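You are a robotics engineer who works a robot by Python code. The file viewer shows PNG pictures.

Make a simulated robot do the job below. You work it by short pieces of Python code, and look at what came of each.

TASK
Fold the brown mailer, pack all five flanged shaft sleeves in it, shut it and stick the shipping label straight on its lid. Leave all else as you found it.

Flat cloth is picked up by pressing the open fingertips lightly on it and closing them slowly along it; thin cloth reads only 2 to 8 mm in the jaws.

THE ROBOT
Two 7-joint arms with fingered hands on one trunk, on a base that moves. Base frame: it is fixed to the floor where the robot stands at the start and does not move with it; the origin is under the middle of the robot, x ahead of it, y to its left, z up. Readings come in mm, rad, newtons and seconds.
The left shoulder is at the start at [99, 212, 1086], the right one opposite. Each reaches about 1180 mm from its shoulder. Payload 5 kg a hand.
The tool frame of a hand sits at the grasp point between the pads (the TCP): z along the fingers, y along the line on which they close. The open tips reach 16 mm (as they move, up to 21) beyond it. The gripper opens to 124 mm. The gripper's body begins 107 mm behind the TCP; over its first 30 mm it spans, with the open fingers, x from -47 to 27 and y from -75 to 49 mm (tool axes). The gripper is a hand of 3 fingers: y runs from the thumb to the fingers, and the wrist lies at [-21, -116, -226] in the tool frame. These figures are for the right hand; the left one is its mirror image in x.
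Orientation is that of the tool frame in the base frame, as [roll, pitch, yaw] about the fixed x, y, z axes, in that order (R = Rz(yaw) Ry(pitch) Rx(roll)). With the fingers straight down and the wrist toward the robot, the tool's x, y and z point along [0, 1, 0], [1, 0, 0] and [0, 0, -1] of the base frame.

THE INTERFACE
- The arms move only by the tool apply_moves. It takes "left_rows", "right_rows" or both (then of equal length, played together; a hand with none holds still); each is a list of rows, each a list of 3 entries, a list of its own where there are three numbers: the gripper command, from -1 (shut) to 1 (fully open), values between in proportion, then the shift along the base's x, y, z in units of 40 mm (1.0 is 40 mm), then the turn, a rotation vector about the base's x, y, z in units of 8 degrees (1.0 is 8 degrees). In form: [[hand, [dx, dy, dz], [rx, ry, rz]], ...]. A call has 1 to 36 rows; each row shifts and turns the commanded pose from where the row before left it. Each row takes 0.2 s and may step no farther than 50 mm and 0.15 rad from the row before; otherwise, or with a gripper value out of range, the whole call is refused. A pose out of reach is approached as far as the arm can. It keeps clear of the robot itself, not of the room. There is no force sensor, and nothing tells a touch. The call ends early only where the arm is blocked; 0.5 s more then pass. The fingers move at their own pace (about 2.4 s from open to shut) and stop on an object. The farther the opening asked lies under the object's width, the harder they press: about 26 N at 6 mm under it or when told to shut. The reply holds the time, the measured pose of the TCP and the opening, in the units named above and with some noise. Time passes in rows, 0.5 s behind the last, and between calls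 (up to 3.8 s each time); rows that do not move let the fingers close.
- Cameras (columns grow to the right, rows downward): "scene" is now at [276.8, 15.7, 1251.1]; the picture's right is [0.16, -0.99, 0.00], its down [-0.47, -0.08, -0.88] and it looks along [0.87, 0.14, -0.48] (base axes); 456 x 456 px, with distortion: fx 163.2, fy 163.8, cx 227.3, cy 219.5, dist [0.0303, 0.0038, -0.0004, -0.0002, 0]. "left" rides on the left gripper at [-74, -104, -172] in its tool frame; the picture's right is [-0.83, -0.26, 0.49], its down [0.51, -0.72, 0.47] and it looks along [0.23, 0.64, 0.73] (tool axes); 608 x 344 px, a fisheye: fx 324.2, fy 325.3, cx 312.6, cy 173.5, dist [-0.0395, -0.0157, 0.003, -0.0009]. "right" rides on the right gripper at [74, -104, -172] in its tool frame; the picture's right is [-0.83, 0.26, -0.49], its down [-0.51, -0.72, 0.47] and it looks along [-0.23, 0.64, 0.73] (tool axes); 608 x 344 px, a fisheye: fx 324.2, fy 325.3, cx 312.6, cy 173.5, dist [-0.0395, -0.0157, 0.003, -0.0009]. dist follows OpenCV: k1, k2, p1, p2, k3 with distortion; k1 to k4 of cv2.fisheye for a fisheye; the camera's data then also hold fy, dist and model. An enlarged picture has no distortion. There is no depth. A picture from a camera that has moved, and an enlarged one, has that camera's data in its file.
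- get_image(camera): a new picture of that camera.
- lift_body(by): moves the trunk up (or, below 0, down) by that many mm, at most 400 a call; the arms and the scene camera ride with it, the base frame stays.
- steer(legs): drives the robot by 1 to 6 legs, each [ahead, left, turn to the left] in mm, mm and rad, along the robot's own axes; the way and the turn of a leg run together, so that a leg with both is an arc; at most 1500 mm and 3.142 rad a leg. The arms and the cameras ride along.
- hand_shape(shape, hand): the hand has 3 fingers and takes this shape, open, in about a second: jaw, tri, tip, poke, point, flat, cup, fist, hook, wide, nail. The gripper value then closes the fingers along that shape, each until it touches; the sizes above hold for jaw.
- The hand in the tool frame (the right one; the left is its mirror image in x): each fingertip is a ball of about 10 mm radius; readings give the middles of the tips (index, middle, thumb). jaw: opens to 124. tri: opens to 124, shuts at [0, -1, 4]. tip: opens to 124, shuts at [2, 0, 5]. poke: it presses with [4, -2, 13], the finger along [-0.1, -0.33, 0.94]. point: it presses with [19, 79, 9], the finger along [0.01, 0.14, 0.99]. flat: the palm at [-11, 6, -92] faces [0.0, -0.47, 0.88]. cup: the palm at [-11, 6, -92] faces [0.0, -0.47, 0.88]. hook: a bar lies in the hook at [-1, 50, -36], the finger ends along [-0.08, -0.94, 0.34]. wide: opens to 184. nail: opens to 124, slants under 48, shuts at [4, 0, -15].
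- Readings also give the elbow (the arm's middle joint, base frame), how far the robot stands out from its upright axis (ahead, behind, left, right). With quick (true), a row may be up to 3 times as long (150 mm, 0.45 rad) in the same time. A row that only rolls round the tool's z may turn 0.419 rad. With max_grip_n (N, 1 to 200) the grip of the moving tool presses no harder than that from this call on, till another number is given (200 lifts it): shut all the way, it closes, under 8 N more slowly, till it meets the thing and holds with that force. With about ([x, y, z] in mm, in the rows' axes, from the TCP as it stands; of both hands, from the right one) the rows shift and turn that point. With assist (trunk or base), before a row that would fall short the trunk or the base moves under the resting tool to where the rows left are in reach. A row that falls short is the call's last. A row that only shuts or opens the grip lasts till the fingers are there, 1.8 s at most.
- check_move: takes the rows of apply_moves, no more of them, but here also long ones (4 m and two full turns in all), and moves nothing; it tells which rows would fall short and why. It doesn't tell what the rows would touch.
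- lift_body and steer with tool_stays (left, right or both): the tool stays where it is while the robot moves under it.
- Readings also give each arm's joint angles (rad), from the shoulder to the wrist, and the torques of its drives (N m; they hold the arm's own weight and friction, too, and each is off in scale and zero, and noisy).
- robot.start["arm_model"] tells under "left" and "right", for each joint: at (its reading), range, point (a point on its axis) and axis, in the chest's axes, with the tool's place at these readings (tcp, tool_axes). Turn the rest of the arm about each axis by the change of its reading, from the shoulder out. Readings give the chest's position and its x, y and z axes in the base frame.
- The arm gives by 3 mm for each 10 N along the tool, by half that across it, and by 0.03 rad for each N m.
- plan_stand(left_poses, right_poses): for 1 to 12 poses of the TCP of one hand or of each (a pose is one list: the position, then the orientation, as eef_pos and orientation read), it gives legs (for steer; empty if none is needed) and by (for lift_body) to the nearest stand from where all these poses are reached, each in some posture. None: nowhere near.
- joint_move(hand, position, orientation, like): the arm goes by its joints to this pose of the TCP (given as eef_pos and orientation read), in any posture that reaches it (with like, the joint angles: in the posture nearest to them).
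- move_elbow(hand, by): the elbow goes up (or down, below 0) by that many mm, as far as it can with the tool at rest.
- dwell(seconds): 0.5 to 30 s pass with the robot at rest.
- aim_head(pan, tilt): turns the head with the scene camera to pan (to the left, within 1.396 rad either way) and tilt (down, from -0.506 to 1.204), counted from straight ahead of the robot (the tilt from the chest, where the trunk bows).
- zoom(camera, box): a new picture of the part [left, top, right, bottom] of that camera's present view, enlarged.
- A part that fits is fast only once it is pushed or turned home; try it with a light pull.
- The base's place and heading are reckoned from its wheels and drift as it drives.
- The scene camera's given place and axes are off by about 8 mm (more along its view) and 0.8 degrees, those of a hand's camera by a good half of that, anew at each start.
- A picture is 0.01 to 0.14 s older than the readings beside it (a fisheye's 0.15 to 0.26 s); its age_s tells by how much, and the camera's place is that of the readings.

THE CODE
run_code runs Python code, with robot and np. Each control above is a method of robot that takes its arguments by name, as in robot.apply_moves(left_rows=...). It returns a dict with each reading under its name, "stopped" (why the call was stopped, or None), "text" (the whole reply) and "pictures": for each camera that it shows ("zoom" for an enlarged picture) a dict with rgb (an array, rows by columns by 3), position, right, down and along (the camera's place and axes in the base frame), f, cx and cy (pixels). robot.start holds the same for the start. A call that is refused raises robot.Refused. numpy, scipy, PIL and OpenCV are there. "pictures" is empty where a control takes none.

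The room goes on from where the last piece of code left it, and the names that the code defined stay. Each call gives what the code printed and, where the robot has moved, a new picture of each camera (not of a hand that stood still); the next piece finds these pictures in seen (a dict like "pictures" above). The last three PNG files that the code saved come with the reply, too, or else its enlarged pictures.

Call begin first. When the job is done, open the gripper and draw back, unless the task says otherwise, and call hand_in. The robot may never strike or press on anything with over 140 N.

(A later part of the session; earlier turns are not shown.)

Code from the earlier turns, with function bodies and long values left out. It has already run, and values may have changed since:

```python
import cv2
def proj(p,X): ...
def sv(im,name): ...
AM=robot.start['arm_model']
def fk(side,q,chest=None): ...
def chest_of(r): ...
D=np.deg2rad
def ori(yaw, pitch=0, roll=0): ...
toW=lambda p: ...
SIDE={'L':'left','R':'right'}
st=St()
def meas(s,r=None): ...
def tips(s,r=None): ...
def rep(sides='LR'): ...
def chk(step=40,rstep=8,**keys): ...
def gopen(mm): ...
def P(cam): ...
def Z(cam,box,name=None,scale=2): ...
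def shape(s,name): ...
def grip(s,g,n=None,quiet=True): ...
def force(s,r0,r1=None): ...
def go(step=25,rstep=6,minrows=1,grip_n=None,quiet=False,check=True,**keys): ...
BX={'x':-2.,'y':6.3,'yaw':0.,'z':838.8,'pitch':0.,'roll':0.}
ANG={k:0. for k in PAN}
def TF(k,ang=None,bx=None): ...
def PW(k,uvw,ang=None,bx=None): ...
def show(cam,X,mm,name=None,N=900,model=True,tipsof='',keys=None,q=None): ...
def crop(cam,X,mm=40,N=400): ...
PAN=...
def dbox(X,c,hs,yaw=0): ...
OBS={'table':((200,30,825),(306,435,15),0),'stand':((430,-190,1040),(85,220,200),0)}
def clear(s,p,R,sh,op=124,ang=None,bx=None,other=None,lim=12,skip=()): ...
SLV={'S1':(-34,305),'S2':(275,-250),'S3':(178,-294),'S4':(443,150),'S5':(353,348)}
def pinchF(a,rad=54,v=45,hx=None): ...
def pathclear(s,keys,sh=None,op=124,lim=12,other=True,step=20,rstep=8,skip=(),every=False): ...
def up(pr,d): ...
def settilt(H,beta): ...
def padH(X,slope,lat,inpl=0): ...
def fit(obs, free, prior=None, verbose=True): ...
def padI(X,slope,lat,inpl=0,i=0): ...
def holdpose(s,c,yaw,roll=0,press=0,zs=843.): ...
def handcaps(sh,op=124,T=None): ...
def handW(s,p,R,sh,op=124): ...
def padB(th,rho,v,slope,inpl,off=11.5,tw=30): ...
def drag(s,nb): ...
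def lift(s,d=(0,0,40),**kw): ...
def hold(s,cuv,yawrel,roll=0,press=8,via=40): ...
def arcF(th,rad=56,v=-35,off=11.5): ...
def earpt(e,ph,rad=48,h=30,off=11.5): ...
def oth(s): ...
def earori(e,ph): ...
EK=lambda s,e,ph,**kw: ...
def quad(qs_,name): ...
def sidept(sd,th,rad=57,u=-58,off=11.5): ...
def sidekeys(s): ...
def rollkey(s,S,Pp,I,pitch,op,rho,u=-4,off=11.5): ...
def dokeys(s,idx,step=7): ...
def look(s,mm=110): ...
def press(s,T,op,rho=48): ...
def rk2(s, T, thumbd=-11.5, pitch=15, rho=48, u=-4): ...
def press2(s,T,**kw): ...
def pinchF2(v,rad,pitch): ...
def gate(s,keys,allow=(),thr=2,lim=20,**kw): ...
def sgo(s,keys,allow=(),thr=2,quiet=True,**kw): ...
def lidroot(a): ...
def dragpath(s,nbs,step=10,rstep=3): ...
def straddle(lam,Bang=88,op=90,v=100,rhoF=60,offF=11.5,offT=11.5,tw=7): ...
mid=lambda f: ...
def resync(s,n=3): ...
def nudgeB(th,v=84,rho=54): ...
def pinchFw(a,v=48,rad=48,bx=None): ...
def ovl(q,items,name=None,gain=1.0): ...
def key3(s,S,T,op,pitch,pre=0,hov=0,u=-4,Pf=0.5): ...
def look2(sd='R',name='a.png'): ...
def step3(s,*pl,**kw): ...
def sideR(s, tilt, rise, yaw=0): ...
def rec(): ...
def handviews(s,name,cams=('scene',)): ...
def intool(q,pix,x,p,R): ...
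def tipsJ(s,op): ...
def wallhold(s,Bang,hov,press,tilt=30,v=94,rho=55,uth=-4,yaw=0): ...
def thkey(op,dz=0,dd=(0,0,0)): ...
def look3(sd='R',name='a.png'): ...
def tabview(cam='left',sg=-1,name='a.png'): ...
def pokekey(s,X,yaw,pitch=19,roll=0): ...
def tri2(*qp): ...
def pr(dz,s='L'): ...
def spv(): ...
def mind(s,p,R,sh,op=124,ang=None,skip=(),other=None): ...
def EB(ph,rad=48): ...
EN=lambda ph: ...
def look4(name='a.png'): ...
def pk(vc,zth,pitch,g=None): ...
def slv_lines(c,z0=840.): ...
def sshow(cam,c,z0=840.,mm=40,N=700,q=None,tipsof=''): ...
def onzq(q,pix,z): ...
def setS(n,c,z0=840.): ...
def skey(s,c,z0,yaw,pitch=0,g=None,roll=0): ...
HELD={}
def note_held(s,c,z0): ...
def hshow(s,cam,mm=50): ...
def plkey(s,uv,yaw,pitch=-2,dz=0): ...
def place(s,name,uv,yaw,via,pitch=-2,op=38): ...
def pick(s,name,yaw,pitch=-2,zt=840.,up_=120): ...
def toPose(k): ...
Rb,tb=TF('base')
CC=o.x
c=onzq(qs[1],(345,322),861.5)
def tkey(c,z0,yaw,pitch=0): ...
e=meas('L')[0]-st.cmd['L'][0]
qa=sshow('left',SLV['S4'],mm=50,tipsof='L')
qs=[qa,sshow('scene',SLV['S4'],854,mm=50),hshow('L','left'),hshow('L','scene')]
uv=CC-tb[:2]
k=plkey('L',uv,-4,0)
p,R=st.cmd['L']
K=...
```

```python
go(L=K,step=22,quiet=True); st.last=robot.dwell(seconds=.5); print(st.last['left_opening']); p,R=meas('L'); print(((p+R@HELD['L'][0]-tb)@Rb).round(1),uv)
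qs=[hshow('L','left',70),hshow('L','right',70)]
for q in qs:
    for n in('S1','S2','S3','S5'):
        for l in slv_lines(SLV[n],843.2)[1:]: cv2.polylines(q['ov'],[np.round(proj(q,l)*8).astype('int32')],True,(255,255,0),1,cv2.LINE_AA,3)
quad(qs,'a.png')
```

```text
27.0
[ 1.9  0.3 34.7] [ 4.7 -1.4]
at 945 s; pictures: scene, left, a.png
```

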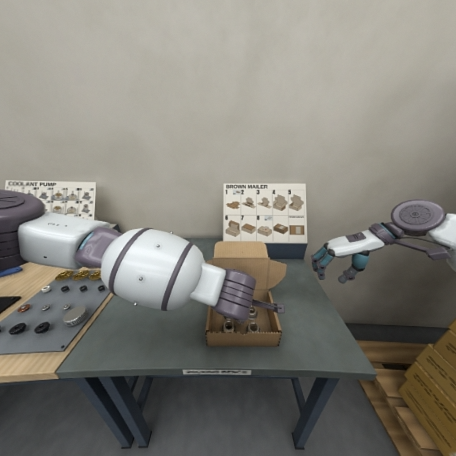

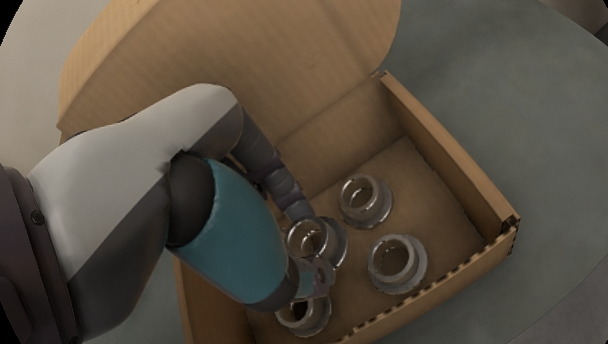

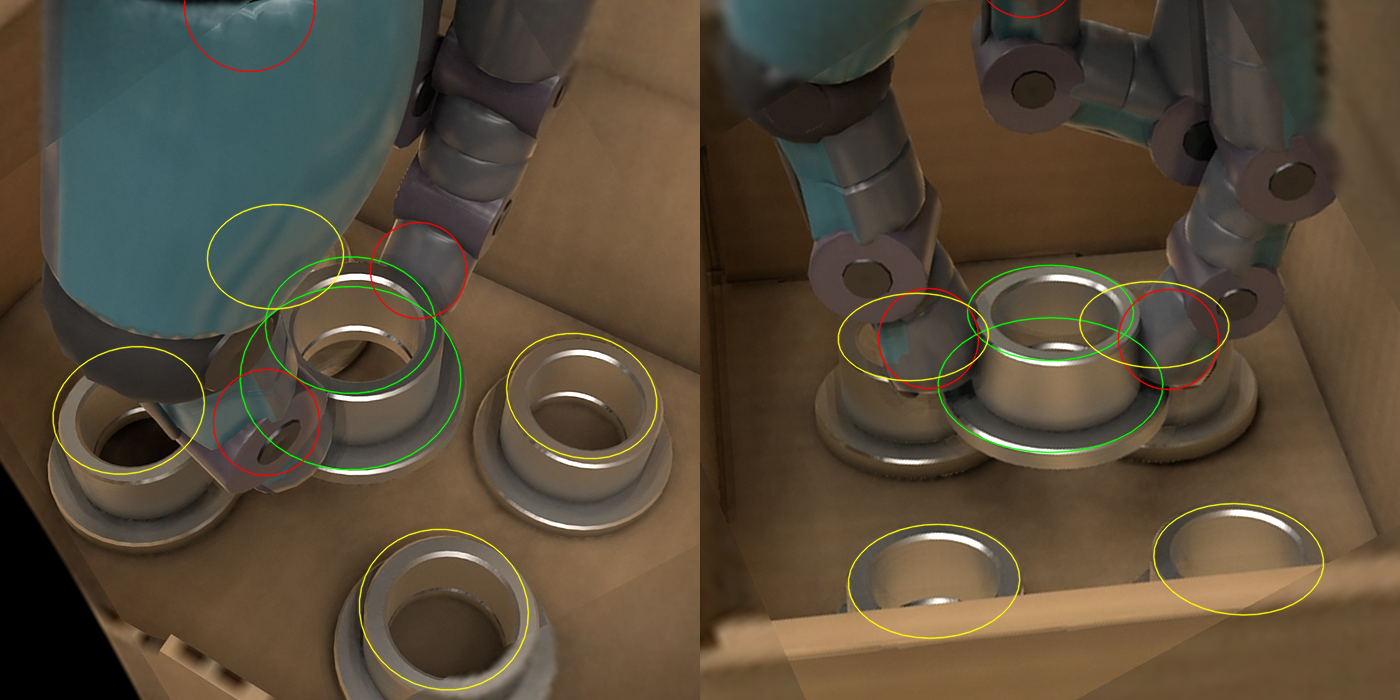

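```python
e=meas('L')[0]-st.cmd['L'][0]; r0=st.last
go(L=[up(k,-e*[.6,.6,0]+[-.5,0,12]),up(k,-e*.6+[-.5,0,-.5])],step=5,quiet=True); p,R=meas('L'); print(force('L',r0).round(1),((p+R@HELD['L'][0]-tb)@Rb).round(1))
grip('L',gopen(40),quiet=False); p,R=st.cmd['L']
sgo('L',[(p+[0,0,30],R),(p+[-6,0,105],R),(np.array([0,80,985.]),ori(-35,0)),(np.array([-10,200,1010.]),ori(-70,0))],allow=('base','table','S3','S2'),step=15)
setS('S4',CC,843.2)
qs=[show('scene',PW('base',[0,0,20]),110,N=700,model=False),show('left',PW('base',[0,0,20]),110,N=700,model=False),show('right',PW('base',[60,0,130]),190,N=700),show('scene',PW('base',[70,0,130]),190,N=700)]; quad(qs,'a.png')
```

```text
[ 0.5 -0.7 -3.4] [ 4.9 -1.9  1.5]
39.7 [[-0.7, 30.4, 5.2], [13.0, -5.6, -59.4], [-0.1, -31.3, 3.9]] None
L 37 close: B/ix0:10@0 lid/ix0:10@0 S3/ix1:12@0 base/ix2:14@0 S2/th2:15@0 S5/th2:15@0 S1/ix2:17@0 table/ix2:17@0 F/th0:18@0
at 954 s; pictures: scene, left, a.png
```

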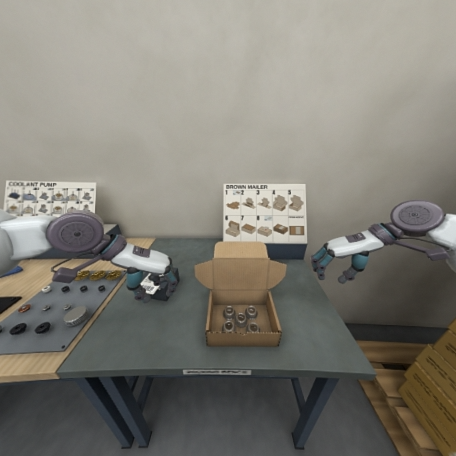

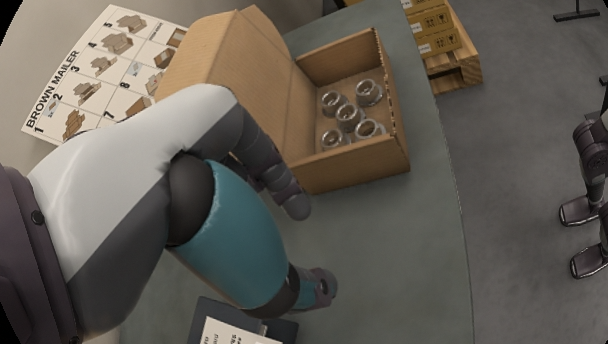

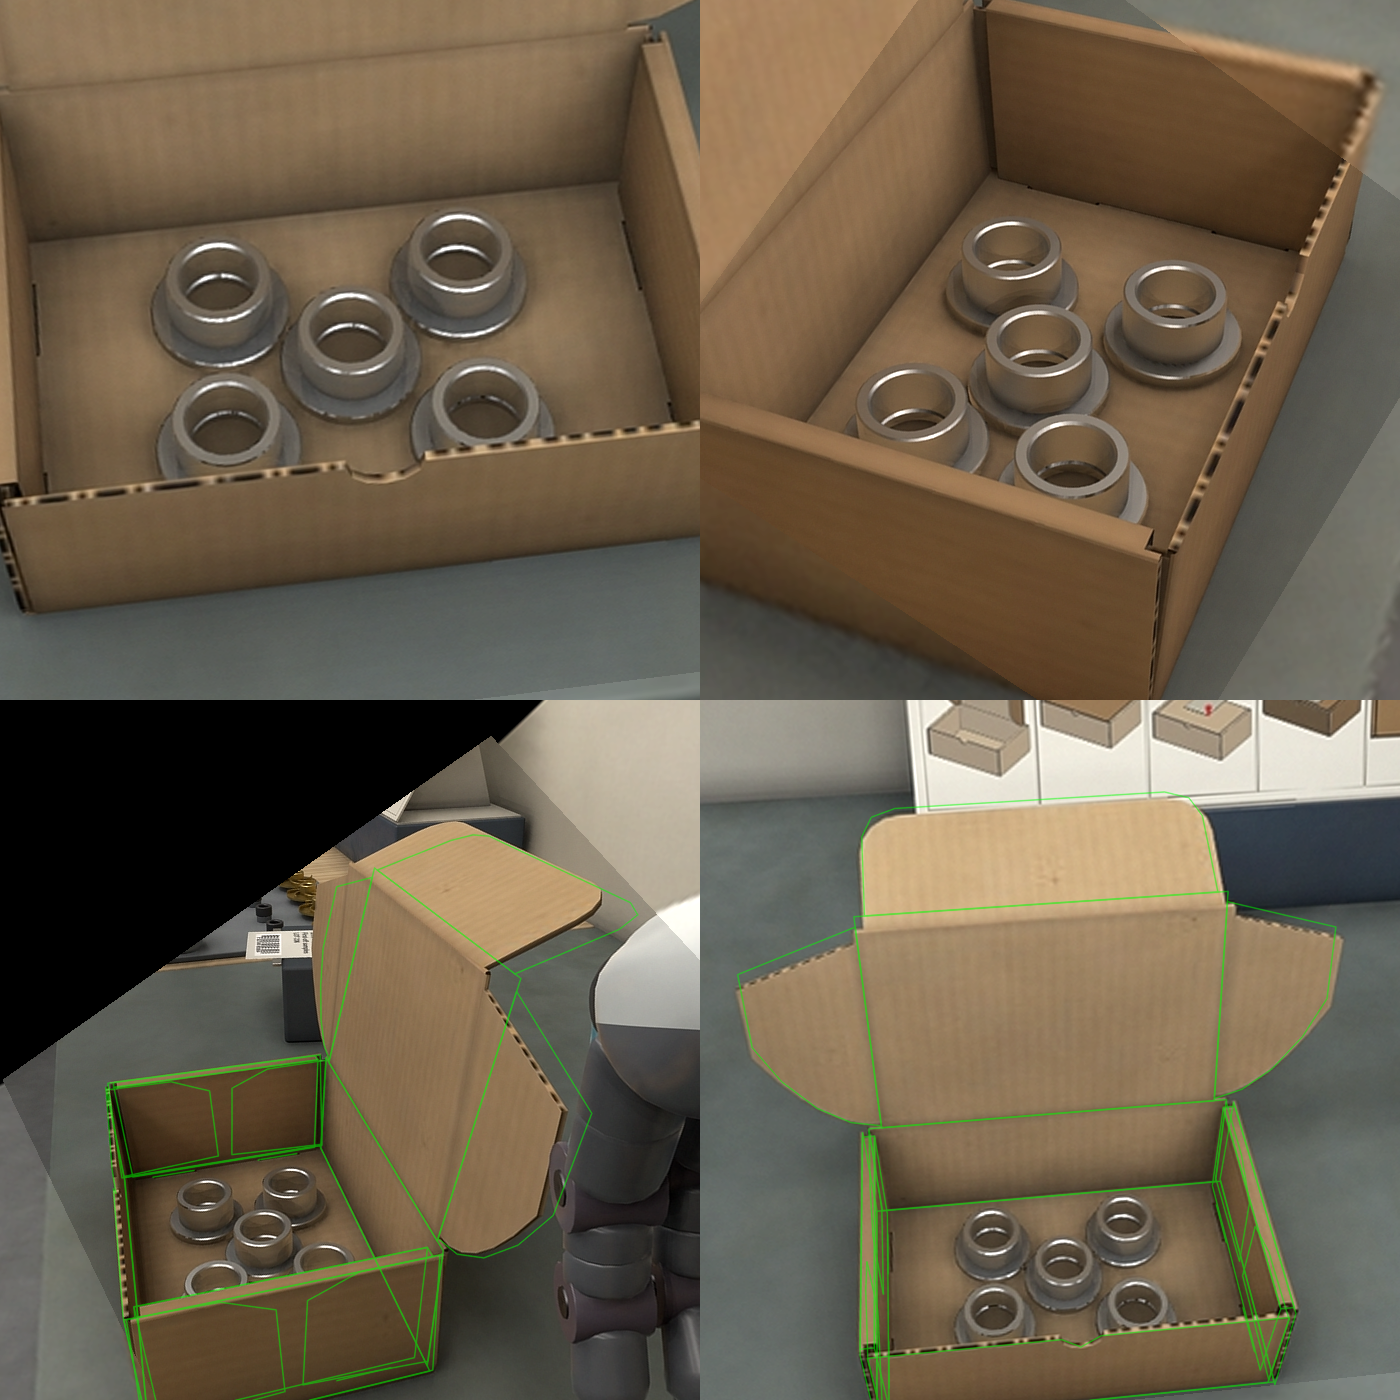

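```python
p=P('scene')
Z('scene',[220,178,310,268],'a.png',scale=2)
Z('scene',[220,208,266,254],'b.png',scale=2); Z('scene',[264,208,310,254],'c.png',scale=2)
```

```text
at 954 s; pictures: a.png, b.png, c.png
```

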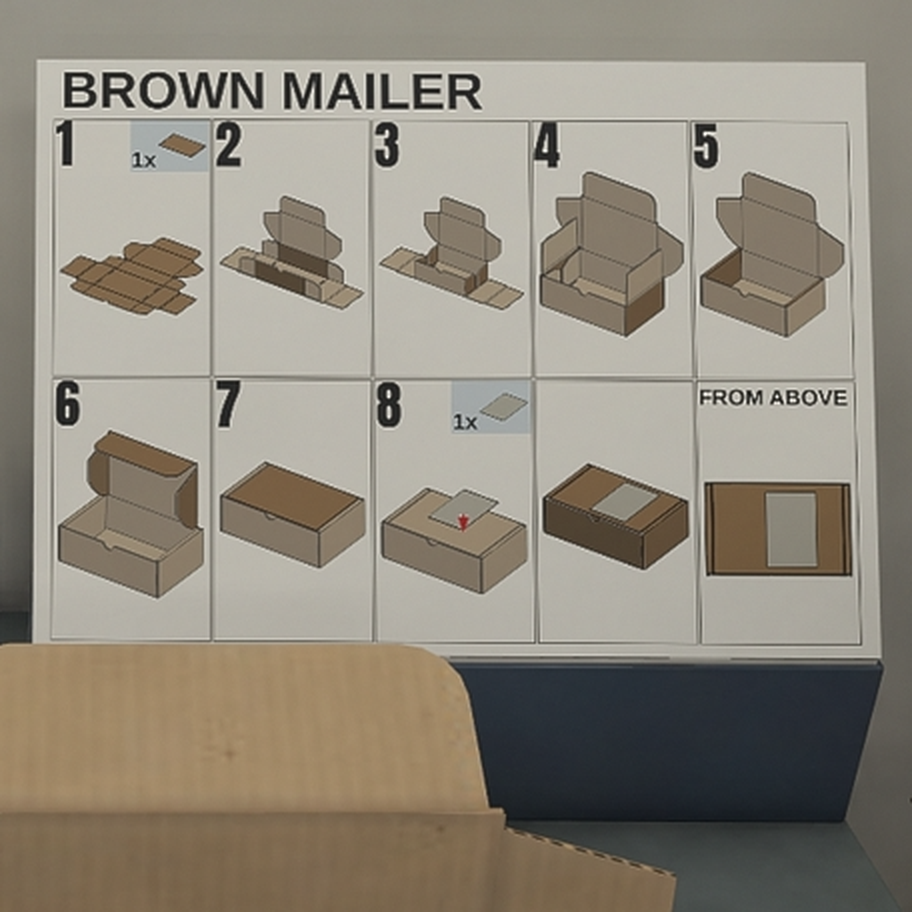

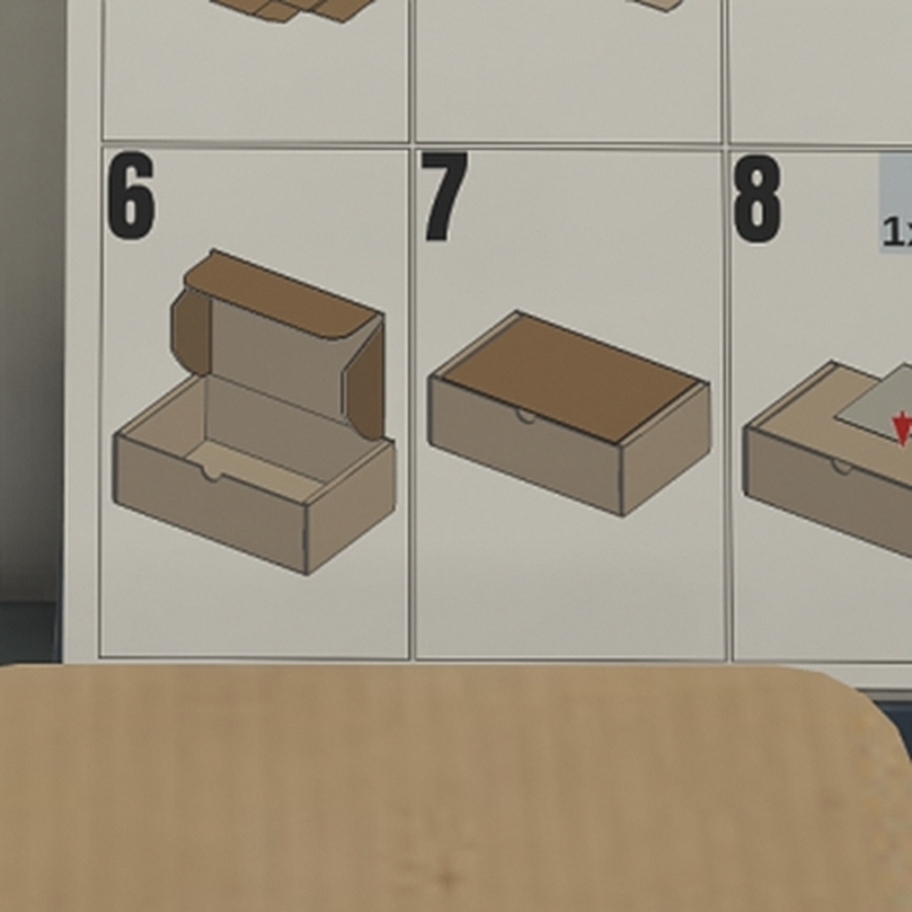

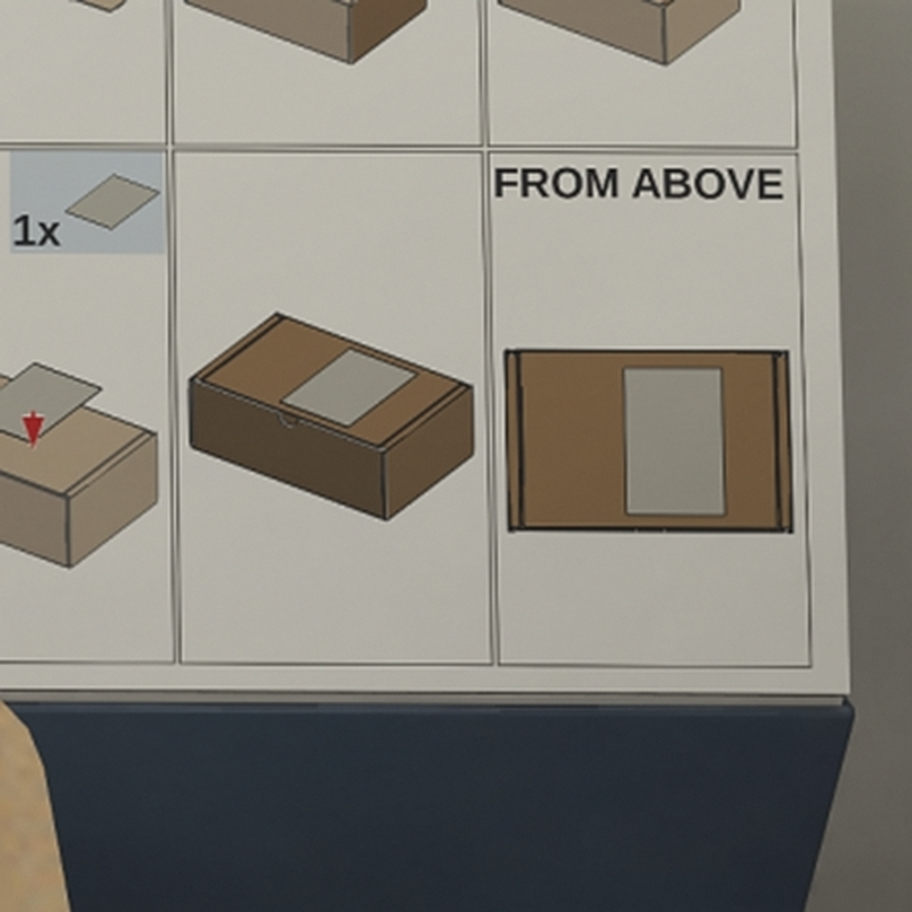

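```python
obs=[(qs[2],'lid',(276.2,-97.3),(488,270)),(qs[2],'T',(339.1,-86.5),(601,200)),(qs[2],'DR',(247.7,-160.7),(566,412)),
(qs[3],'lid',(276.2,97.3),(156,230)),(qs[3],'lid',(276.2,-97.3),(534,204)),(qs[3],'DL',(247.7,160.7),(38,291)),(qs[3],'DR',(247.7,-160.7),(643,238)),(qs[3],'T',(344,73.7),(190,117)),(qs[3],'T',(344,-73.7),(476,99))]
fit(obs,['lid','T','DL','DR'])
for n in ('left','right'): print([ (j['range']) for j in robot.start['arm_model'][n]['joints']] if 'joints' in robot.start['arm_model'][n] else robot.start['arm_model'][n].keys())
```

```text
{'lid': -2.5, 'T': -61.7, 'DL': 2.3, 'DR': -6.2} res [2.6 1.3 1.  2.3 1.2 2.3 1.  2.1 2.8]
dict_keys(['at', 'range', 'point', 'axis', 'slides', 'tcp', 'tool_axes'])
dict_keys(['at', 'range', 'point', 'axis', 'slides', 'tcp', 'tool_axes'])
at 954 s; pictures: none, as the robot has not moved
```

```python
from scipy.optimize import brentq
def tstrad(phi,lam,d,Dd=62,tau=5,psi=10,vT=-74,hf=0,ht=0):
    a=dict(ANG,lid=lam,T=phi); Rb,tb=TF('base')
    z=Rb@np.array([np.sin(D(psi))*np.cos(D(tau)),np.cos(D(psi))*np.cos(D(tau)),-np.sin(D(tau))])
    Xt=PW('lid',(276.2-d,vT,11.5+ht),a)
    def F(rad):
        X=PW('T',(276.2+rad,vT,-11.5-hf),a); t=-((X-Xt)@z)/(Rb[:,1]@z); return X+t*Rb[:,1],vT+t
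    rad=brentq(lambda r:np.linalg.norm(F(r)[0]-Xt)-Dd,20,110); Xf,vF=F(rad)
    y=(Xf-Xt)/Dd; R=np.c_[np.cross(y,z),y,z]; op=Dd-20
    return ((Xt+Xf)/2-R@[0,-.5,4.],R,gopen(op)),a,(round(rad),round(vF))
TP=[(-62,-2.5,15,62,0,8),(-45,-2.5,15,62,0,8),(-25,-2.5,15,62,2,8),(0,-2.5,15,62,4,8),(20,-3,16,62,6,10),(40,-5,19,62,8,12),(60,-8,24,62,10,14),(75,-10,29,62,12,16),(88,-12,34,62,12,18),(100,-14,40,62,12,20)]
for pl in TP:
    k,a,x=tstrad(*pl); print(pl,x,k[0].round(0),'elev %.0f'%np.rad2deg(np.arctan2(k[1][2,1],k[1][0,1])),clear('R',k[0],k[1],'tip',42,a,lim=12))
KT=[tstrad(*pl)[0] for pl in TP]
k0=KT[0]; chk(R=[up(k0,-k0[1][:,2]*130),k0]+KT[1:],step=45,rstep=8.4)
```

```text
(-62, -2.5, 15, 62, 0, 8) (44, -82) [ 120. -127. 1044.] elev 18 T/ix1:-7 DR/mi2:-4 lid/th2:-0
(-45, -2.5, 15, 62, 0, 8) (42, -81) [ 117. -127. 1050.] elev 30 T/ix1:-8 DR/mi2:-0 lid/th2:-0
(-25, -2.5, 15, 62, 2, 8) (41, -79) [ 113. -125. 1056.] elev 44 T/ix1:-8 lid/th2:-0 DR/th1:7
(0, -2.5, 15, 62, 4, 8) (43, -74) [ 105. -123. 1062.] elev 62 T/ix1:-6 lid/th2:-0 DR/th1:5
(20, -3, 16, 62, 6, 10) (44, -70) [  98. -121. 1064.] elev 77 T/ix1:-6 lid/th2:-0 DR/th1:4
(40, -5, 19, 62, 8, 12) (45, -65) [  95. -118. 1062.] elev 89 T/ix1:-4 lid/th2:-0 DR/th1:4
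(60, -8, 24, 62, 10, 14) (45, -61) [  94. -116. 1056.] elev 99 T/ix1:-2 lid/th2:-0 DR/th1:3
(75, -10, 29, 62, 12, 16) (45, -57) [  94. -114. 1049.] elev 106 T/ix2:-1 lid/th2:-0 DR/th1:3
(88, -12, 34, 62, 12, 18) (47, -55) [  93. -113. 1043.] elev 111 T/ix2:-1 lid/th2:-0 DR/th1:3
(100, -14, 40, 62, 12, 20) (50, -53) [  93. -112. 1035.] elev 115 T/ix2:-1 lid/th2:-0 DR/th1:3
every row is in reach
right fingertips at the last pose, as now bent (base frame): [[895.0, -86.0, 1056.0], [916.0, -85.0, 1067.0], [930.0, -101.0, 1010.0]]
at 954 s; pictures: scene
```

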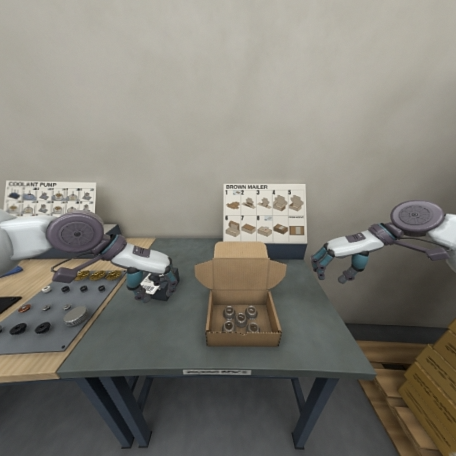

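```python
TP=[(-62,-2.5,11,64,-4,0),(-45,-2.5,12,64,-3,-1),(-25,-2.5,13,64,0,-1),(0,-2.5,14,64,3,1),(20,-3,16,64,6,3),(40,-5,19,64,8,7),(60,-8,24,64,10,12),(75,-10,29,64,12,16),(88,-12,34,64,12,18),(100,-14,40,64,12,20)]
for pl in TP:
    k,a,x=tstrad(*pl,vT=-74); print(pl,x,k[0].round(0),'elev %.0f'%np.rad2deg(np.arctan2(k[1][2,1],k[1][0,1])),clear('R',k[0],k[1],'tip',44,a,lim=12))
k0,a,x=tstrad(-62,-2.5,11,64,-6,0,ht=5,hf=7); print(x,clear('R',k0[0],k0[1],'tip',44,lim=15))
shape('L','flat'); shape('L','jaw'); st.last=robot.dwell(seconds=.5); print(st.last['left_fingertips']); grip('L',gopen(32))
Rb,tb=TF('base'); kL=(tb+Rb@[-15,104.7,48],ori(-90+BX['yaw'],0))
sgo('L',[up(kL,[0,10,90]),up(kL,[0,0,50]),kL],step=15); st.last=robot.dwell(seconds=.5); print(((tips('L')-tb)@Rb).round(1))
```

```text
(-62, -2.5, 11, 64, -4, 0) (48, -75) [ 122. -124. 1046.] elev 15 T/ix1:-7 lid/th2:-0 DR/th1:4
(-45, -2.5, 12, 64, -3, -1) (46, -75) [ 119. -123. 1053.] elev 29 T/ix1:-6 lid/th2:-0 DR/th1:3
(-25, -2.5, 13, 64, 0, -1) (45, -73) [ 114. -123. 1059.] elev 44 T/ix1:-6 lid/th2:-0 DR/th1:3
(0, -2.5, 14, 64, 3, 1) (46, -72) [ 106. -122. 1064.] elev 63 T/ix1:-5 lid/th2:-0 DR/th1:2
(20, -3, 16, 64, 6, 3) (46, -68) [  98. -120. 1065.] elev 77 T/ix1:-4 lid/th2:-0 DR/th1:2
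(40, -5, 19, 64, 8, 7) (47, -65) [  95. -118. 1063.] elev 90 T/ix1:-3 lid/th2:-0 DR/th1:2
(60, -8, 24, 64, 10, 12) (48, -60) [  93. -116. 1057.] elev 101 T/ix1:-2 lid/th2:-0 DR/th1:2
(75, -10, 29, 64, 12, 16) (48, -56) [  92. -114. 1050.] elev 107 T/ix2:-1 lid/th2:-0 DR/th1:3
(88, -12, 34, 64, 12, 18) (50, -54) [  92. -112. 1043.] elev 113 T/ix2:-1 lid/th2:-0 DR/th1:3
(100, -14, 40, 64, 12, 20) (53, -52) [  91. -111. 1035.] elev 118 T/ix2:-1 lid/th2:-0 DR/th1:3
(42, -75) DR/mi2:-1 T/ix1:2 lid/th2:5
[[-8.2, 70.5, 3.6], [16.3, 72.4, 5.5], [-1.2, -71.9, 1.4]]
L 24 close: IL/ix2:10@20 PL/ix2:10@20 SL/th2:10@20 eFL/th2:12@21 eBL/mi2:15@21 S5/mi2:20@23
[[-21.   81.   42.8]
 [  0.7  81.   43.3]
 [-14.1 134.2  45. ]]
at 963 s; pictures: scene, left
```

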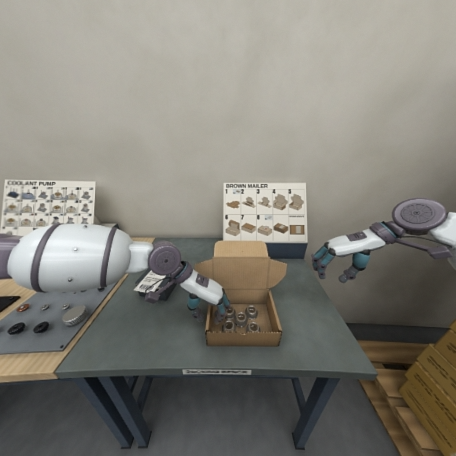

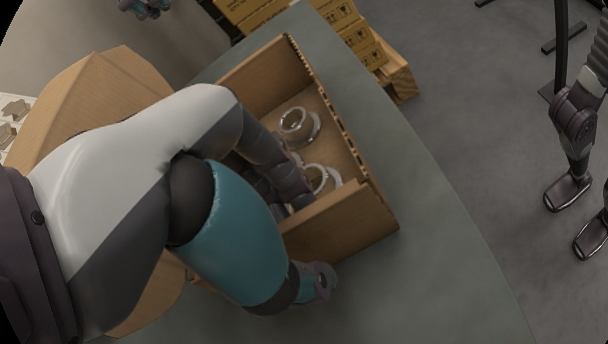

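```python
lift('L',(0,-2.5,0)); grip('L',-1,n=25,quiet=False); r0=st.last; lift('L',(0,0,-8),step=3); print(force('L',r0).round(1))
shape('R','jaw'); shape('R','tip'); st.last=robot.dwell(seconds=.5); print(st.last['right_fingertips']); grip('R',gopen(44),n=25,quiet=False)
k0,a,x=tstrad(-62,-2.5,10,64,-3,0,ht=5,hf=7,vT=-77)
kpre=up(k0,[0,-115,0]); sgo('R',[up(kpre,[-20,-40,0]),kpre],step=20)
st.last=robot.dwell(seconds=.5); print((meas('R')[0]-st.cmd['R'][0]).round(1))
c=PW('lid',(276,-97)); qs=[show('right',c,100,N=700,tipsof='R'),show('scene',c,120,N=700,tipsof='R')]; quad(qs,'a.png')
gate('R',[k0],allow=list(PAN))
```

```text
4.6 [[-10.3, 9.6, 5.0], [14.4, 9.5, 5.4], [-1.1, -13.8, 2.9]] None
[  0.3  -3.1 -17. ]
[[1.5, 71.5, 3.4], [-13.0, -4.7, -56.2], [-0.1, -71.7, 2.6]]
43.1 [[1.1, 31.0, 5.4], [-12.9, -3.6, -57.2], [-0.2, -32.6, 4.8]] None
R 33 close: 
[-0.9  0.5  0.4]
R 12 close: DR/mi2:-1@10 T/ix1:3@11 lid/th2:3@9
at 977 s; pictures: scene, right, left, a.png
```

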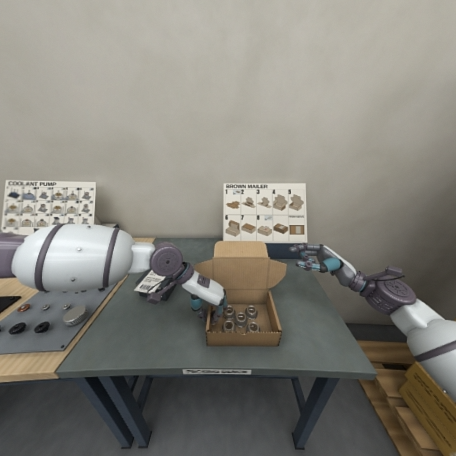

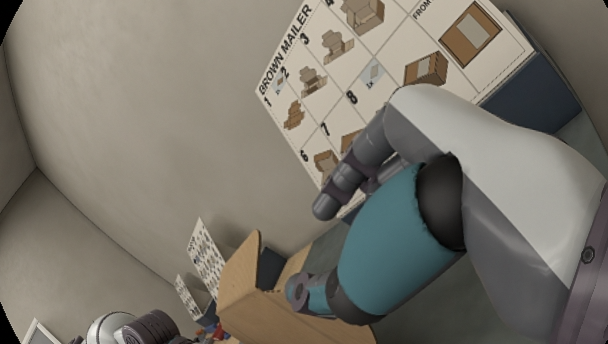

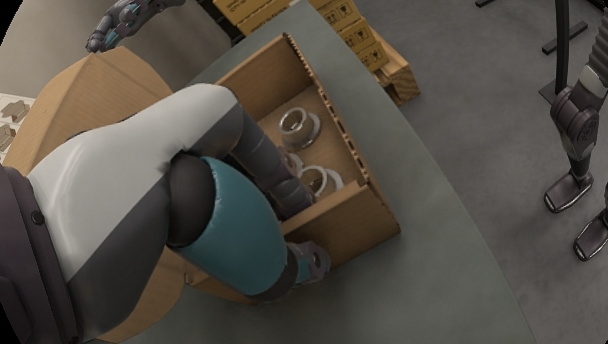

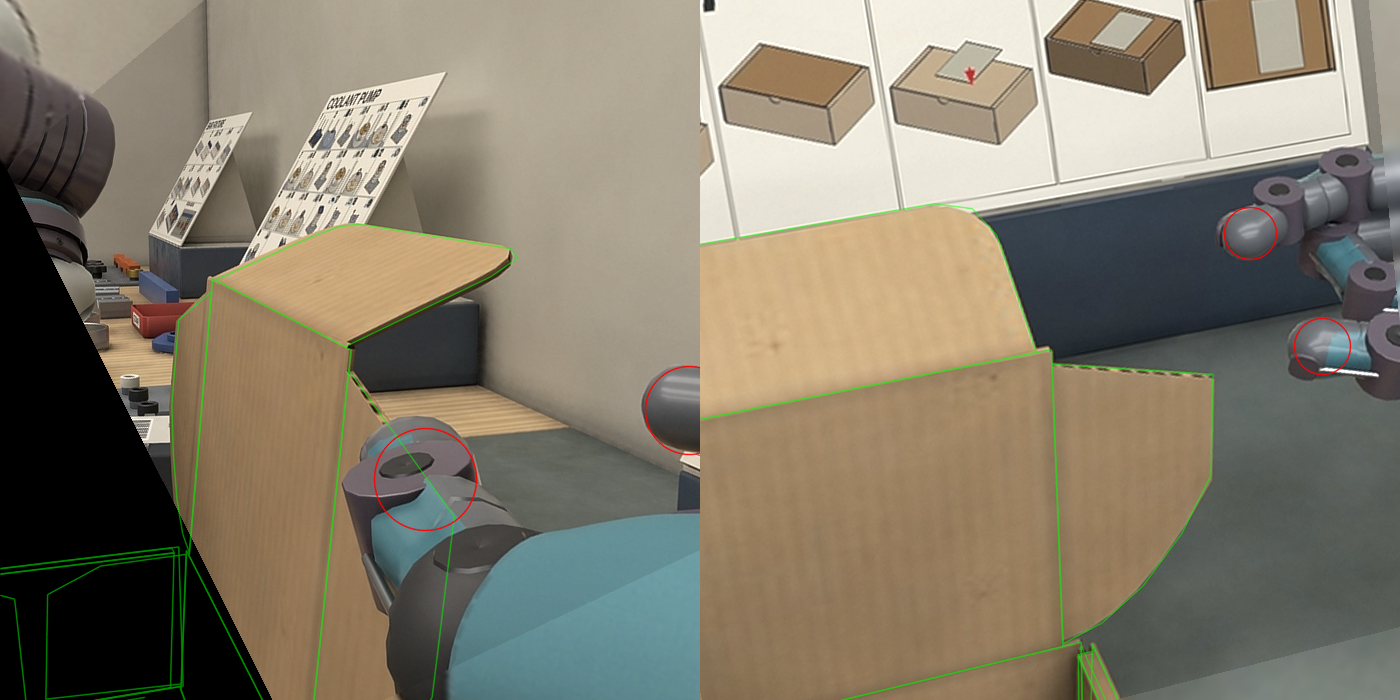

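```python
TP=[(-62,-2.5,11,64,-4,0),(-45,-2.5,12,64,-3,-1),(-25,-2.5,13,64,0,-1),(0,-2.5,14,64,3,1),(20,-3,16,64,6,3),(40,-5,19,64,8,7),(60,-8,24,64,10,12),(75,-10,29,64,12,16),(88,-12,34,64,12,18),(100,-14,40,64,12,20)]
KT=[tstrad(*pl)[0] for pl in TP]
go(R=[up(k0,[0,-30,0]),up(k0,[0,0,1.5])],step=12,quiet=True)
rb=st.last
go(R=KT[:5],step=5,rstep=4,quiet=True); ANG.update(lid=-3,T=20); print(force('L',rb).round(1),st.last['right_fingertips'])
c=PW('lid',(276,-80)); qs=[show('right',c,90,N=700,tipsof='R'),show('scene',c,120,N=700,tipsof='R')]; quad(qs,'a.png')
```

```text
NOTE ['stopped in row 10 (right hand): the arm was blocked; the commanded pose is now the measured one']
STOPPED stopped in row 10 (right hand): the arm was blocked; the commanded pose is now the measured one
R tip p [ 113.2 -126.4 1059.2] ypr [93.3 93.2 57.6] err [14.9 -6.4 -5.9] rerr [ 8.3 45.2  1.7] open 44.2 elb [-380.8 -443.1  836.4]
   q [0.74, 0.53, -0.15, 1.81, 2.27, -0.69, -0.28] tau [30.14, 8.03, 6.5, 7.18, 0.67, 0.49, -0.11]
Traceback (most recent call last):
  File "code194", line 5, in <module>
    go(R=KT[:5],step=5,rstep=4,quiet=True); ANG.update(lid=-3,T=20); print(force('L',rb).round(1),st.last['right_fingertips'])
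    ~~^^^^^^^^^^^^^^^^^^^^^^^^^^^^^^^^^^^^
  File "code22", line 18, in go
    print('STOPPED',r['stopped']); rep(''.join(rows)); sync(sides=''.join(rows)); raise RuntimeError('stopped')
                                                                                  ^^^^^^^^^^^^^^^^^^^^^^^^^^^^^
RuntimeError: stopped
at 983 s; pictures: scene, right
```

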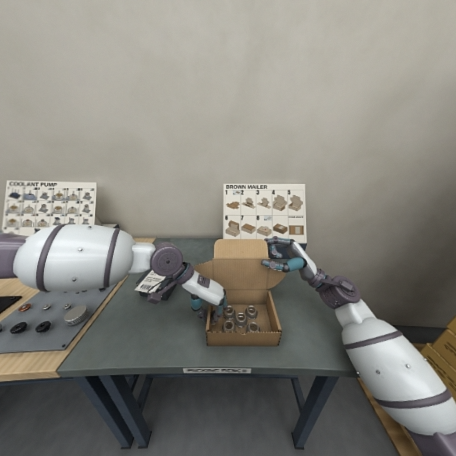

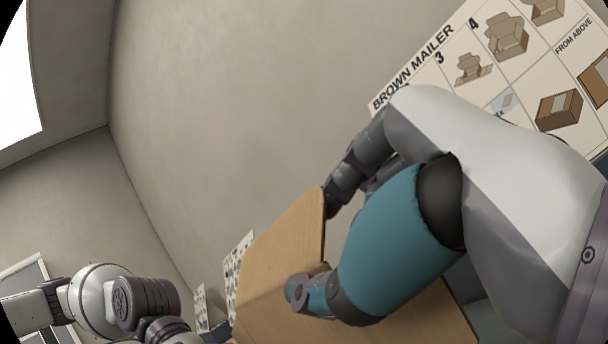

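```python
print(st.last['text'])
def armpts(s,r=None):
    r=r or st.last; n=SIDE[s]; p,R,Pj,A=fk(n,r[n+'_joint angles'],chest_of(r)); return np.array([toW(x) for x in Pj])
Pj=armpts('R'); print(Pj.round(0))
t=np.linspace(0,1,11)[:,None]; ax=Pj[3]*(1-t)+Pj[5]*t; c,hs,yw=OBS['table']; print(np.c_[ax,dbox(ax,c,hs,yw)].round(0))
qs=[crop('scene',np.array([-130,-390,870.]),220,700),crop('left',np.array([-130,-390,870.]),220,700)]; sv(np.hstack([q['rgb'] for q in qs]),'a.png')
```

```text
time_s: 982.4
left_eef_pos: [783.9, 43.5, 888.4]
left_orientation: [3.137, -0.003, 0.24]
left_opening: 3.9
left_shape: jaw
left_fingertips: [[-7.8, 9.1, 4.9], [15.1, 10.1, 4.3], [-0.5, -13.9, 3.7]]
left_joint angles: [2.176, 0.812, -1.988, 2.0, 1.899, -0.665, -0.635]
left_joint torques: [37.48, -1.05, 13.63, 1.51, 0.29, 0.4, 0.23]
left_elbow: [507.5, 474.2, 1258.1]
right_eef_pos: [939.3, -106.5, 1059.2]
right_orientation: [1.515, -1.006, -2.842]
right_opening: 44.2
right_shape: tip
right_fingertips: [[-0.2, 32.0, 4.5], [-13.6, -3.5, -56.4], [-0.3, -32.7, 3.0]]
right_joint angles: [0.738, 0.529, -0.147, 1.806, 2.269, -0.691, -0.281]
right_joint torques: [30.14, 8.03, 6.5, 7.18, 0.67, 0.49, -0.11]
right_elbow: [535.8, -532.6, 836.4]
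right joints allow a turn about the tool's z of: [3.491, -2.793]
trunk travel left (down, up): [-425.0, 138.0]
robot x, y, heading: [223.8, -146.3, 0.247]
stands out: [766.0, 265.0, 627.0, 533.0]
chest position: [270.0, -135.8, 1239.8]
chest axes: [[0.8595, 0.2148, -0.4638], [-0.2434, 0.9699, -0.0018], [0.4494, 0.1144, 0.8859]]
head pan, tilt: [-0.002, 0.452]
stopped in row 10 (right hand): the arm was blocked; the commanded pose is now the measured one
[[-525. -122. 1231.]
 [-525. -206. 1231.]
 [-493. -278. 1111.]
 [-385. -443.  838.]
 [-242. -425.  862.]
 [  27. -352.  973.]
 [  55. -308.  992.]]
[[-385. -443.  838.  281.]
 [-344. -434.  852.  240.]
 [-302. -425.  865.  199.]
 [-261. -416.  879.  160.]
 [-220. -406.  892.  125.]
 [-179. -397.  906.   98.]
 [-138. -388.  919.   85.]
 [ -96. -379.  933.   93.]
 [ -55. -370.  946.  106.]
 [ -14. -361.  960.  120.]
 [  27. -352.  973.  133.]]
at 983 s; pictures: a.png
```

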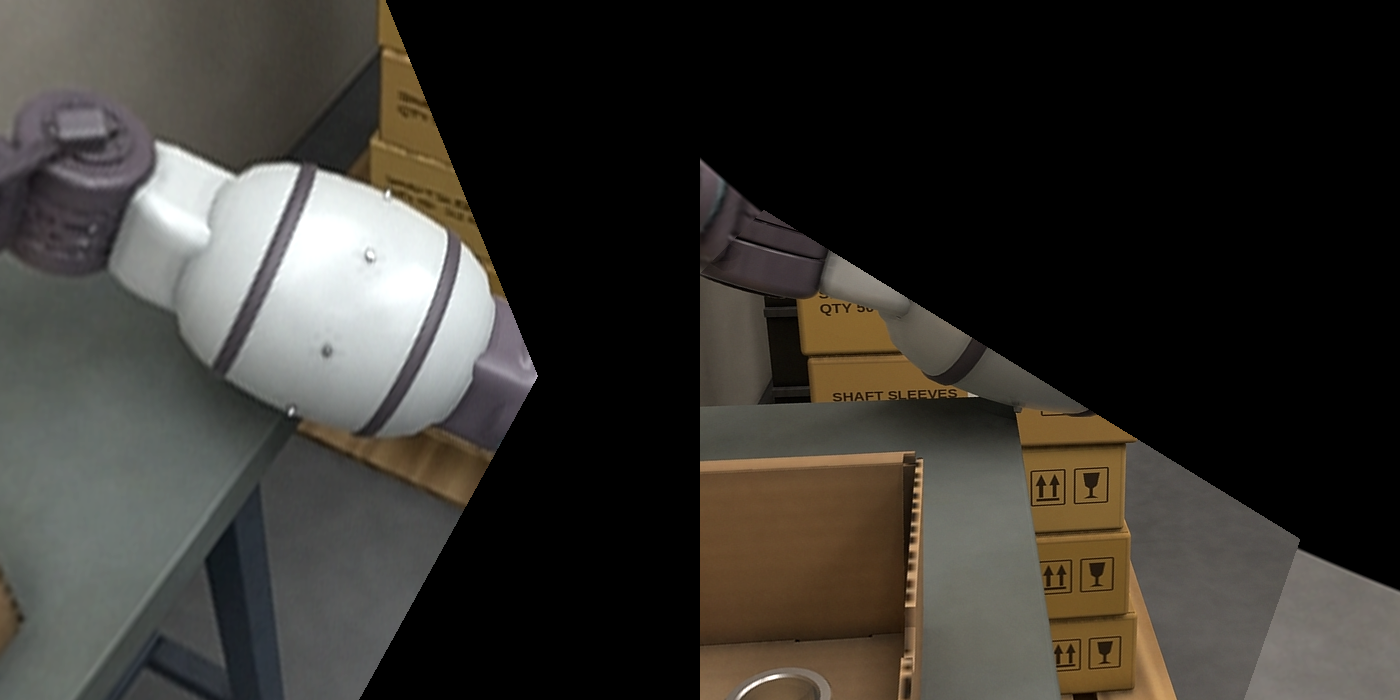

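```python
def armgap(s,Pj=None):
    Pj=armpts(s) if Pj is None else Pj; t=np.linspace(0,1,9)[:,None]
    ax=np.vstack([Pj[4]*(1-t)+Pj[5]*t,Pj[3]*(1-t)+Pj[4]*t]); rad=np.r_[[75,85,88,88,85,75,60,55,55],np.full(9,65)]
    return min((round(float((dbox(ax,*OBS[k])-rad).min())),k) for k in ('table','disp','label','stand'))
print(armgap('R'))
r=robot.move_elbow(hand='right',by=150); st.last=r; print(r['stopped'],[l for l in r['text'].split('\n') if not l.startswith(('time_s','left_','right_','trunk','robot x','stands','chest','head'))]); rep('R'); print(armgap('R'))
print(AM['right']['range'])
ANG.update(T=-40)
c=PW('lid',(276,-80)); qs=[show('right',c,90,N=700,tipsof='R'),show('scene',c,120,N=700,tipsof='R')]; quad(qs,'a.png')
```

```text
(-15, 'table')
None ['right hand out of reach, approached as far as the arm can: row 1']
R tip p [ 116.6 -129.3 1057.1] ypr [92.9 93.3 57.9] err [ 3.3 -2.9 -2.1] rerr [ 0.   0.2 -0.4] open 34.8 elb [-369.3 -531.1  912.8]
   q [0.83, 0.78, -0.43, 1.81, 2.8, -0.53, -0.68] tau [28.34, 19.04, 15.89, 13.12, 0.91, -0.32, -0.09]
(17, 'table')
[[-1.15192, 2.96706], [-0.40143, 2.56563], [-2.56563, 2.56563], [0.03491, 2.51327], [-2.86234, 2.86234], [-2.00713, 2.00713], [-3.00197, 3.00197]]
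at 984 s; pictures: scene, right, left, a.png
```

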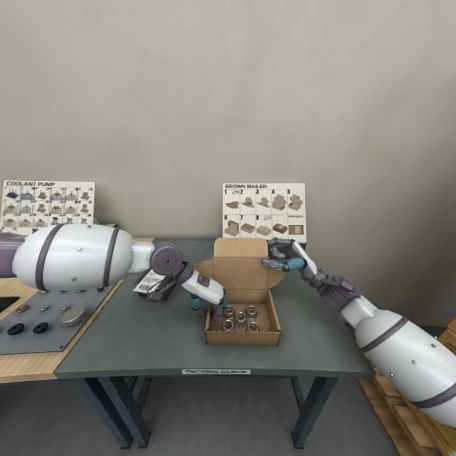

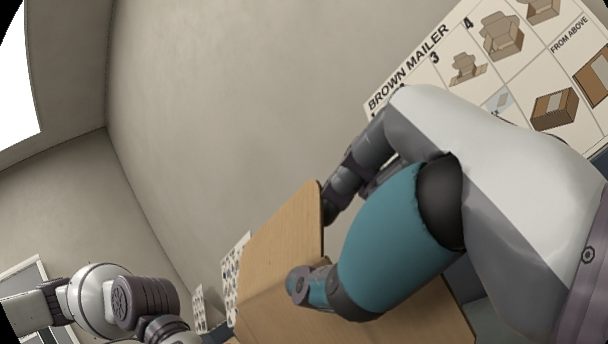

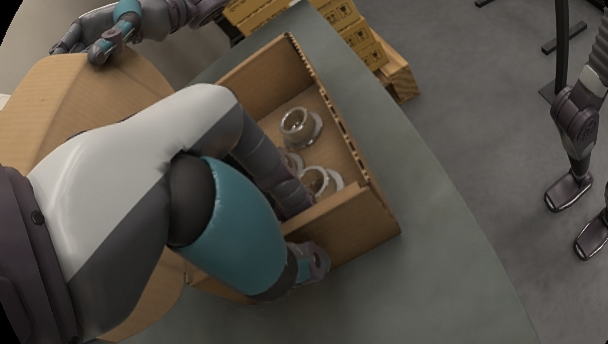

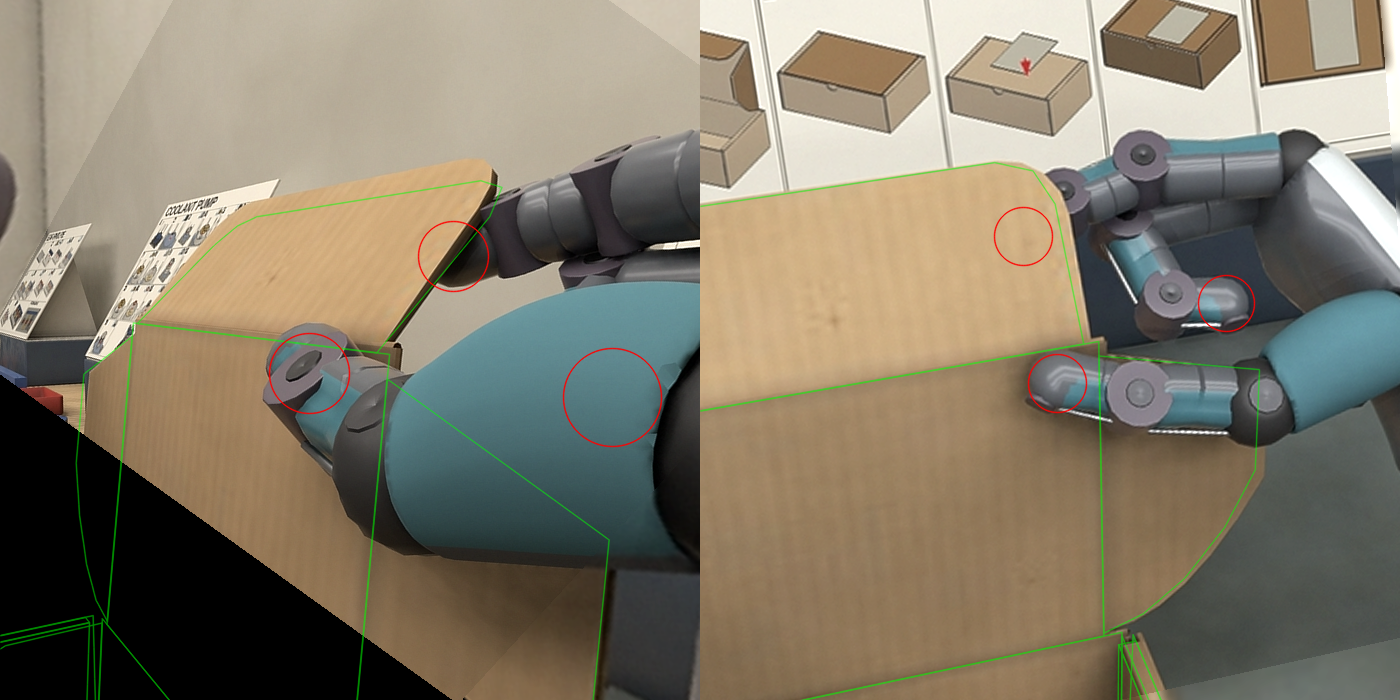

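```python
print(PAN)
for s in 'LR':
    n=SIDE[s]; print(s,np.round(meas(s)[0],1),np.round(meas(s)[1],2),st.last[n+'_joint angles'],st.last[n+'_shape'],st.last[n+'_opening'],np.round(tips(s),1)); print(np.round(AM[n]['range'],2).tolist())
print([k for k in st.last.keys()])
qs=[show('scene',[40,-45,950],300,N=700,tipsof='LR'),show('left',[90,-45,1000],200,N=700,tipsof='LR'),show('right',[90,-45,1000],200,N=700,tipsof='LR'),show('scene',[100,-100,1030],120,N=700,tipsof='LR')]
quad(qs,'a.png')
```

```text
{'base': (None, None, None, [(-69.1049, -108.13), (69.1049, -108.13), (69.1049, 108.13), (-69.1049, 108.13)]), 'F': ('base', (-69.1049, 0.0), (0, 1), [(-69.1049, 104.6895), (-142.0435, 104.6895), (-142.0435, 9.83), (-132.2135, 0.0), (-142.0435, -9.83), (-142.0435, -104.6895), (-69.1049, -104.6895)]), 'B': ('base', (69.1049, 0.0), (0, -1), [(69.1049, 104.6895), (142.0435, 104.6895), (142.0435, -104.6895), (69.1049, -104.6895)]), 'lid': ('B', (142.0435, 0.0), (0, -1), [(142.0435, 97.317), (276.223, 97.317), (276.223, -97.317), (142.0435, -97.317)]), 'T': ('lid', (276.223, 0.0), (0, -1), [(276.223, 91.9105), (326.356, 91.9105), (339.135, 86.504), (344.05, 73.725), (344.05, -73.725), (339.135, -86.504), (326.356, -91.9105), (276.223, -91.9105)]), 'eFL': ('F', (0.0, 104.6895), (1, 0), [(-72.2505, 104.6895), (-72.2505, 169.5675), (-124.841, 169.5675), (-137.1285, 145.484), (-140.0775, 104.6895)]), 'eBL': ('B', (0.0, 104.6895), (1, 0), [(72.2505, 104.6895), (72.2505, 169.5675), (124.841, 169.5675), (137.1285, 145.484), (140.0775, 104.6895)]), 'SL': ('base', (0.0, 108.13), (1, 0), [(-70.776, 108.13), (-70.776, 181.855), (70.776, 181.855), (70.776, 108.13)]), 'PL': ('SL', (0.0, 181.855), (1, 0), [(-67.3355, 181.855), (-67.3355, 188.736), (67.3355, 188.736), (67.3355, 181.855)]), 'IL':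 ('PL', (0.0, 188.736), (1, 0), [(-67.3355, 188.736), (-63.4035, 258.529), (63.4035, 258.529), (67.3355, 188.736)]), 'DL': ('lid', (0.0, 97.317), (1, 0), [(143.518, 97.317), (147.45, 114.02799999999999), (159.246, 131.722), (178.906, 148.433), (202.498, 160.7205), (247.716, 160.7205), (270.325, 97.317)]), 'eFR': ('F', (0.0, -104.6895), (-1, 0), [(-72.2505, -104.6895), (-72.2505, -169.5675), (-124.841, -169.5675), (-137.1285, -145.484), (-140.0775, -104.6895)]), 'eBR': ('B', (0.0, -104.6895), (-1, 0), [(72.2505, -104.6895), (72.2505, -169.5675), (124.841, -169.5675), (137.1285, -145.484), (140.0775, -104.6895)]), 'SR': ('base', (0.0, -108.13), (-1, 0), [(-70.776, -108.13), (-70.776, -181.855), (70.776, -181.855), (70.776, -108.13)]), 'PR': ('SR', (0.0, -181.855), (-1, 0), [(-67.3355, -181.855), (-67.3355, -188.736), (67.3355, -188.736), (67.3355, -181.855)]), 'IR': ('PR', (0.0, -188.736), (-1, 0), [(-67.3355, -188.736), (-63.4035, -258.529), (63.4035, -258.529), (67.3355, -188.736)]), 'DR': ('lid', (0.0, -97.317), (-1, 0), [(143.518, -97.317), (147.45, -114.02799999999999), (159.246, -131.722), (178.906, -148.433), (202.498, -160.7205), (247.716, -160.7205), (270.325, -97.317)])}
L [  3.2  54.9 888.6] [[ 1. -0. -0.]
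 [-0. -1. -0.]
 [ 0.  0. -1.]] [2.178, 0.813, -1.986, 1.998, 1.899, -0.667, -0.639] jaw 3.9 [[ -4.6  45.8 883.7]
 [ 18.3  44.8 884.3]
 [  2.9  70.6 885.4]]
[[-1.15, 2.97], [-0.4, 2.57], [-2.57, 2.57], [0.03, 2.51], [-2.86, 2.86], [-2.01, 2.01], [-3.0, 3.0]]
R [ 116.6 -129.3 1057.1] [[-0.5  0.8 -0. ]
 [-0.  -0.   1. ]
 [ 0.8  0.5  0. ]] [0.829, 0.777, -0.428, 1.808, 2.801, -0.525, -0.681] tip 34.8 [[ 137.9 -124.7 1072.3]
 [ 119.3 -195.5 1042.4]
 [  92.  -124.3 1042.2]]
[[-1.15, 2.97], [-0.4, 2.57], [-2.57, 2.57], [0.03, 2.51], [-2.86, 2.86], [-2.01, 2.01], [-3.0, 3.0]]
['stopped', 'text', 'time_s', 'left_eef_pos', 'left_orientation', 'left_opening', 'left_shape', 'left_fingertips', 'left_joint angles', 'left_joint torques', 'left_elbow', 'right_eef_pos', 'right_orientation', 'right_opening', 'right_shape', 'right_fingertips', 'right_joint angles', 'right_joint torques', 'right_elbow', 'right hand out of reach, approached as far as the arm can', 'trunk travel left (down, up)', 'robot x, y, heading', 'stands out', 'chest position', 'chest axes', 'head pan, tilt', 'pictures']
at 984 s; pictures: a.png
```

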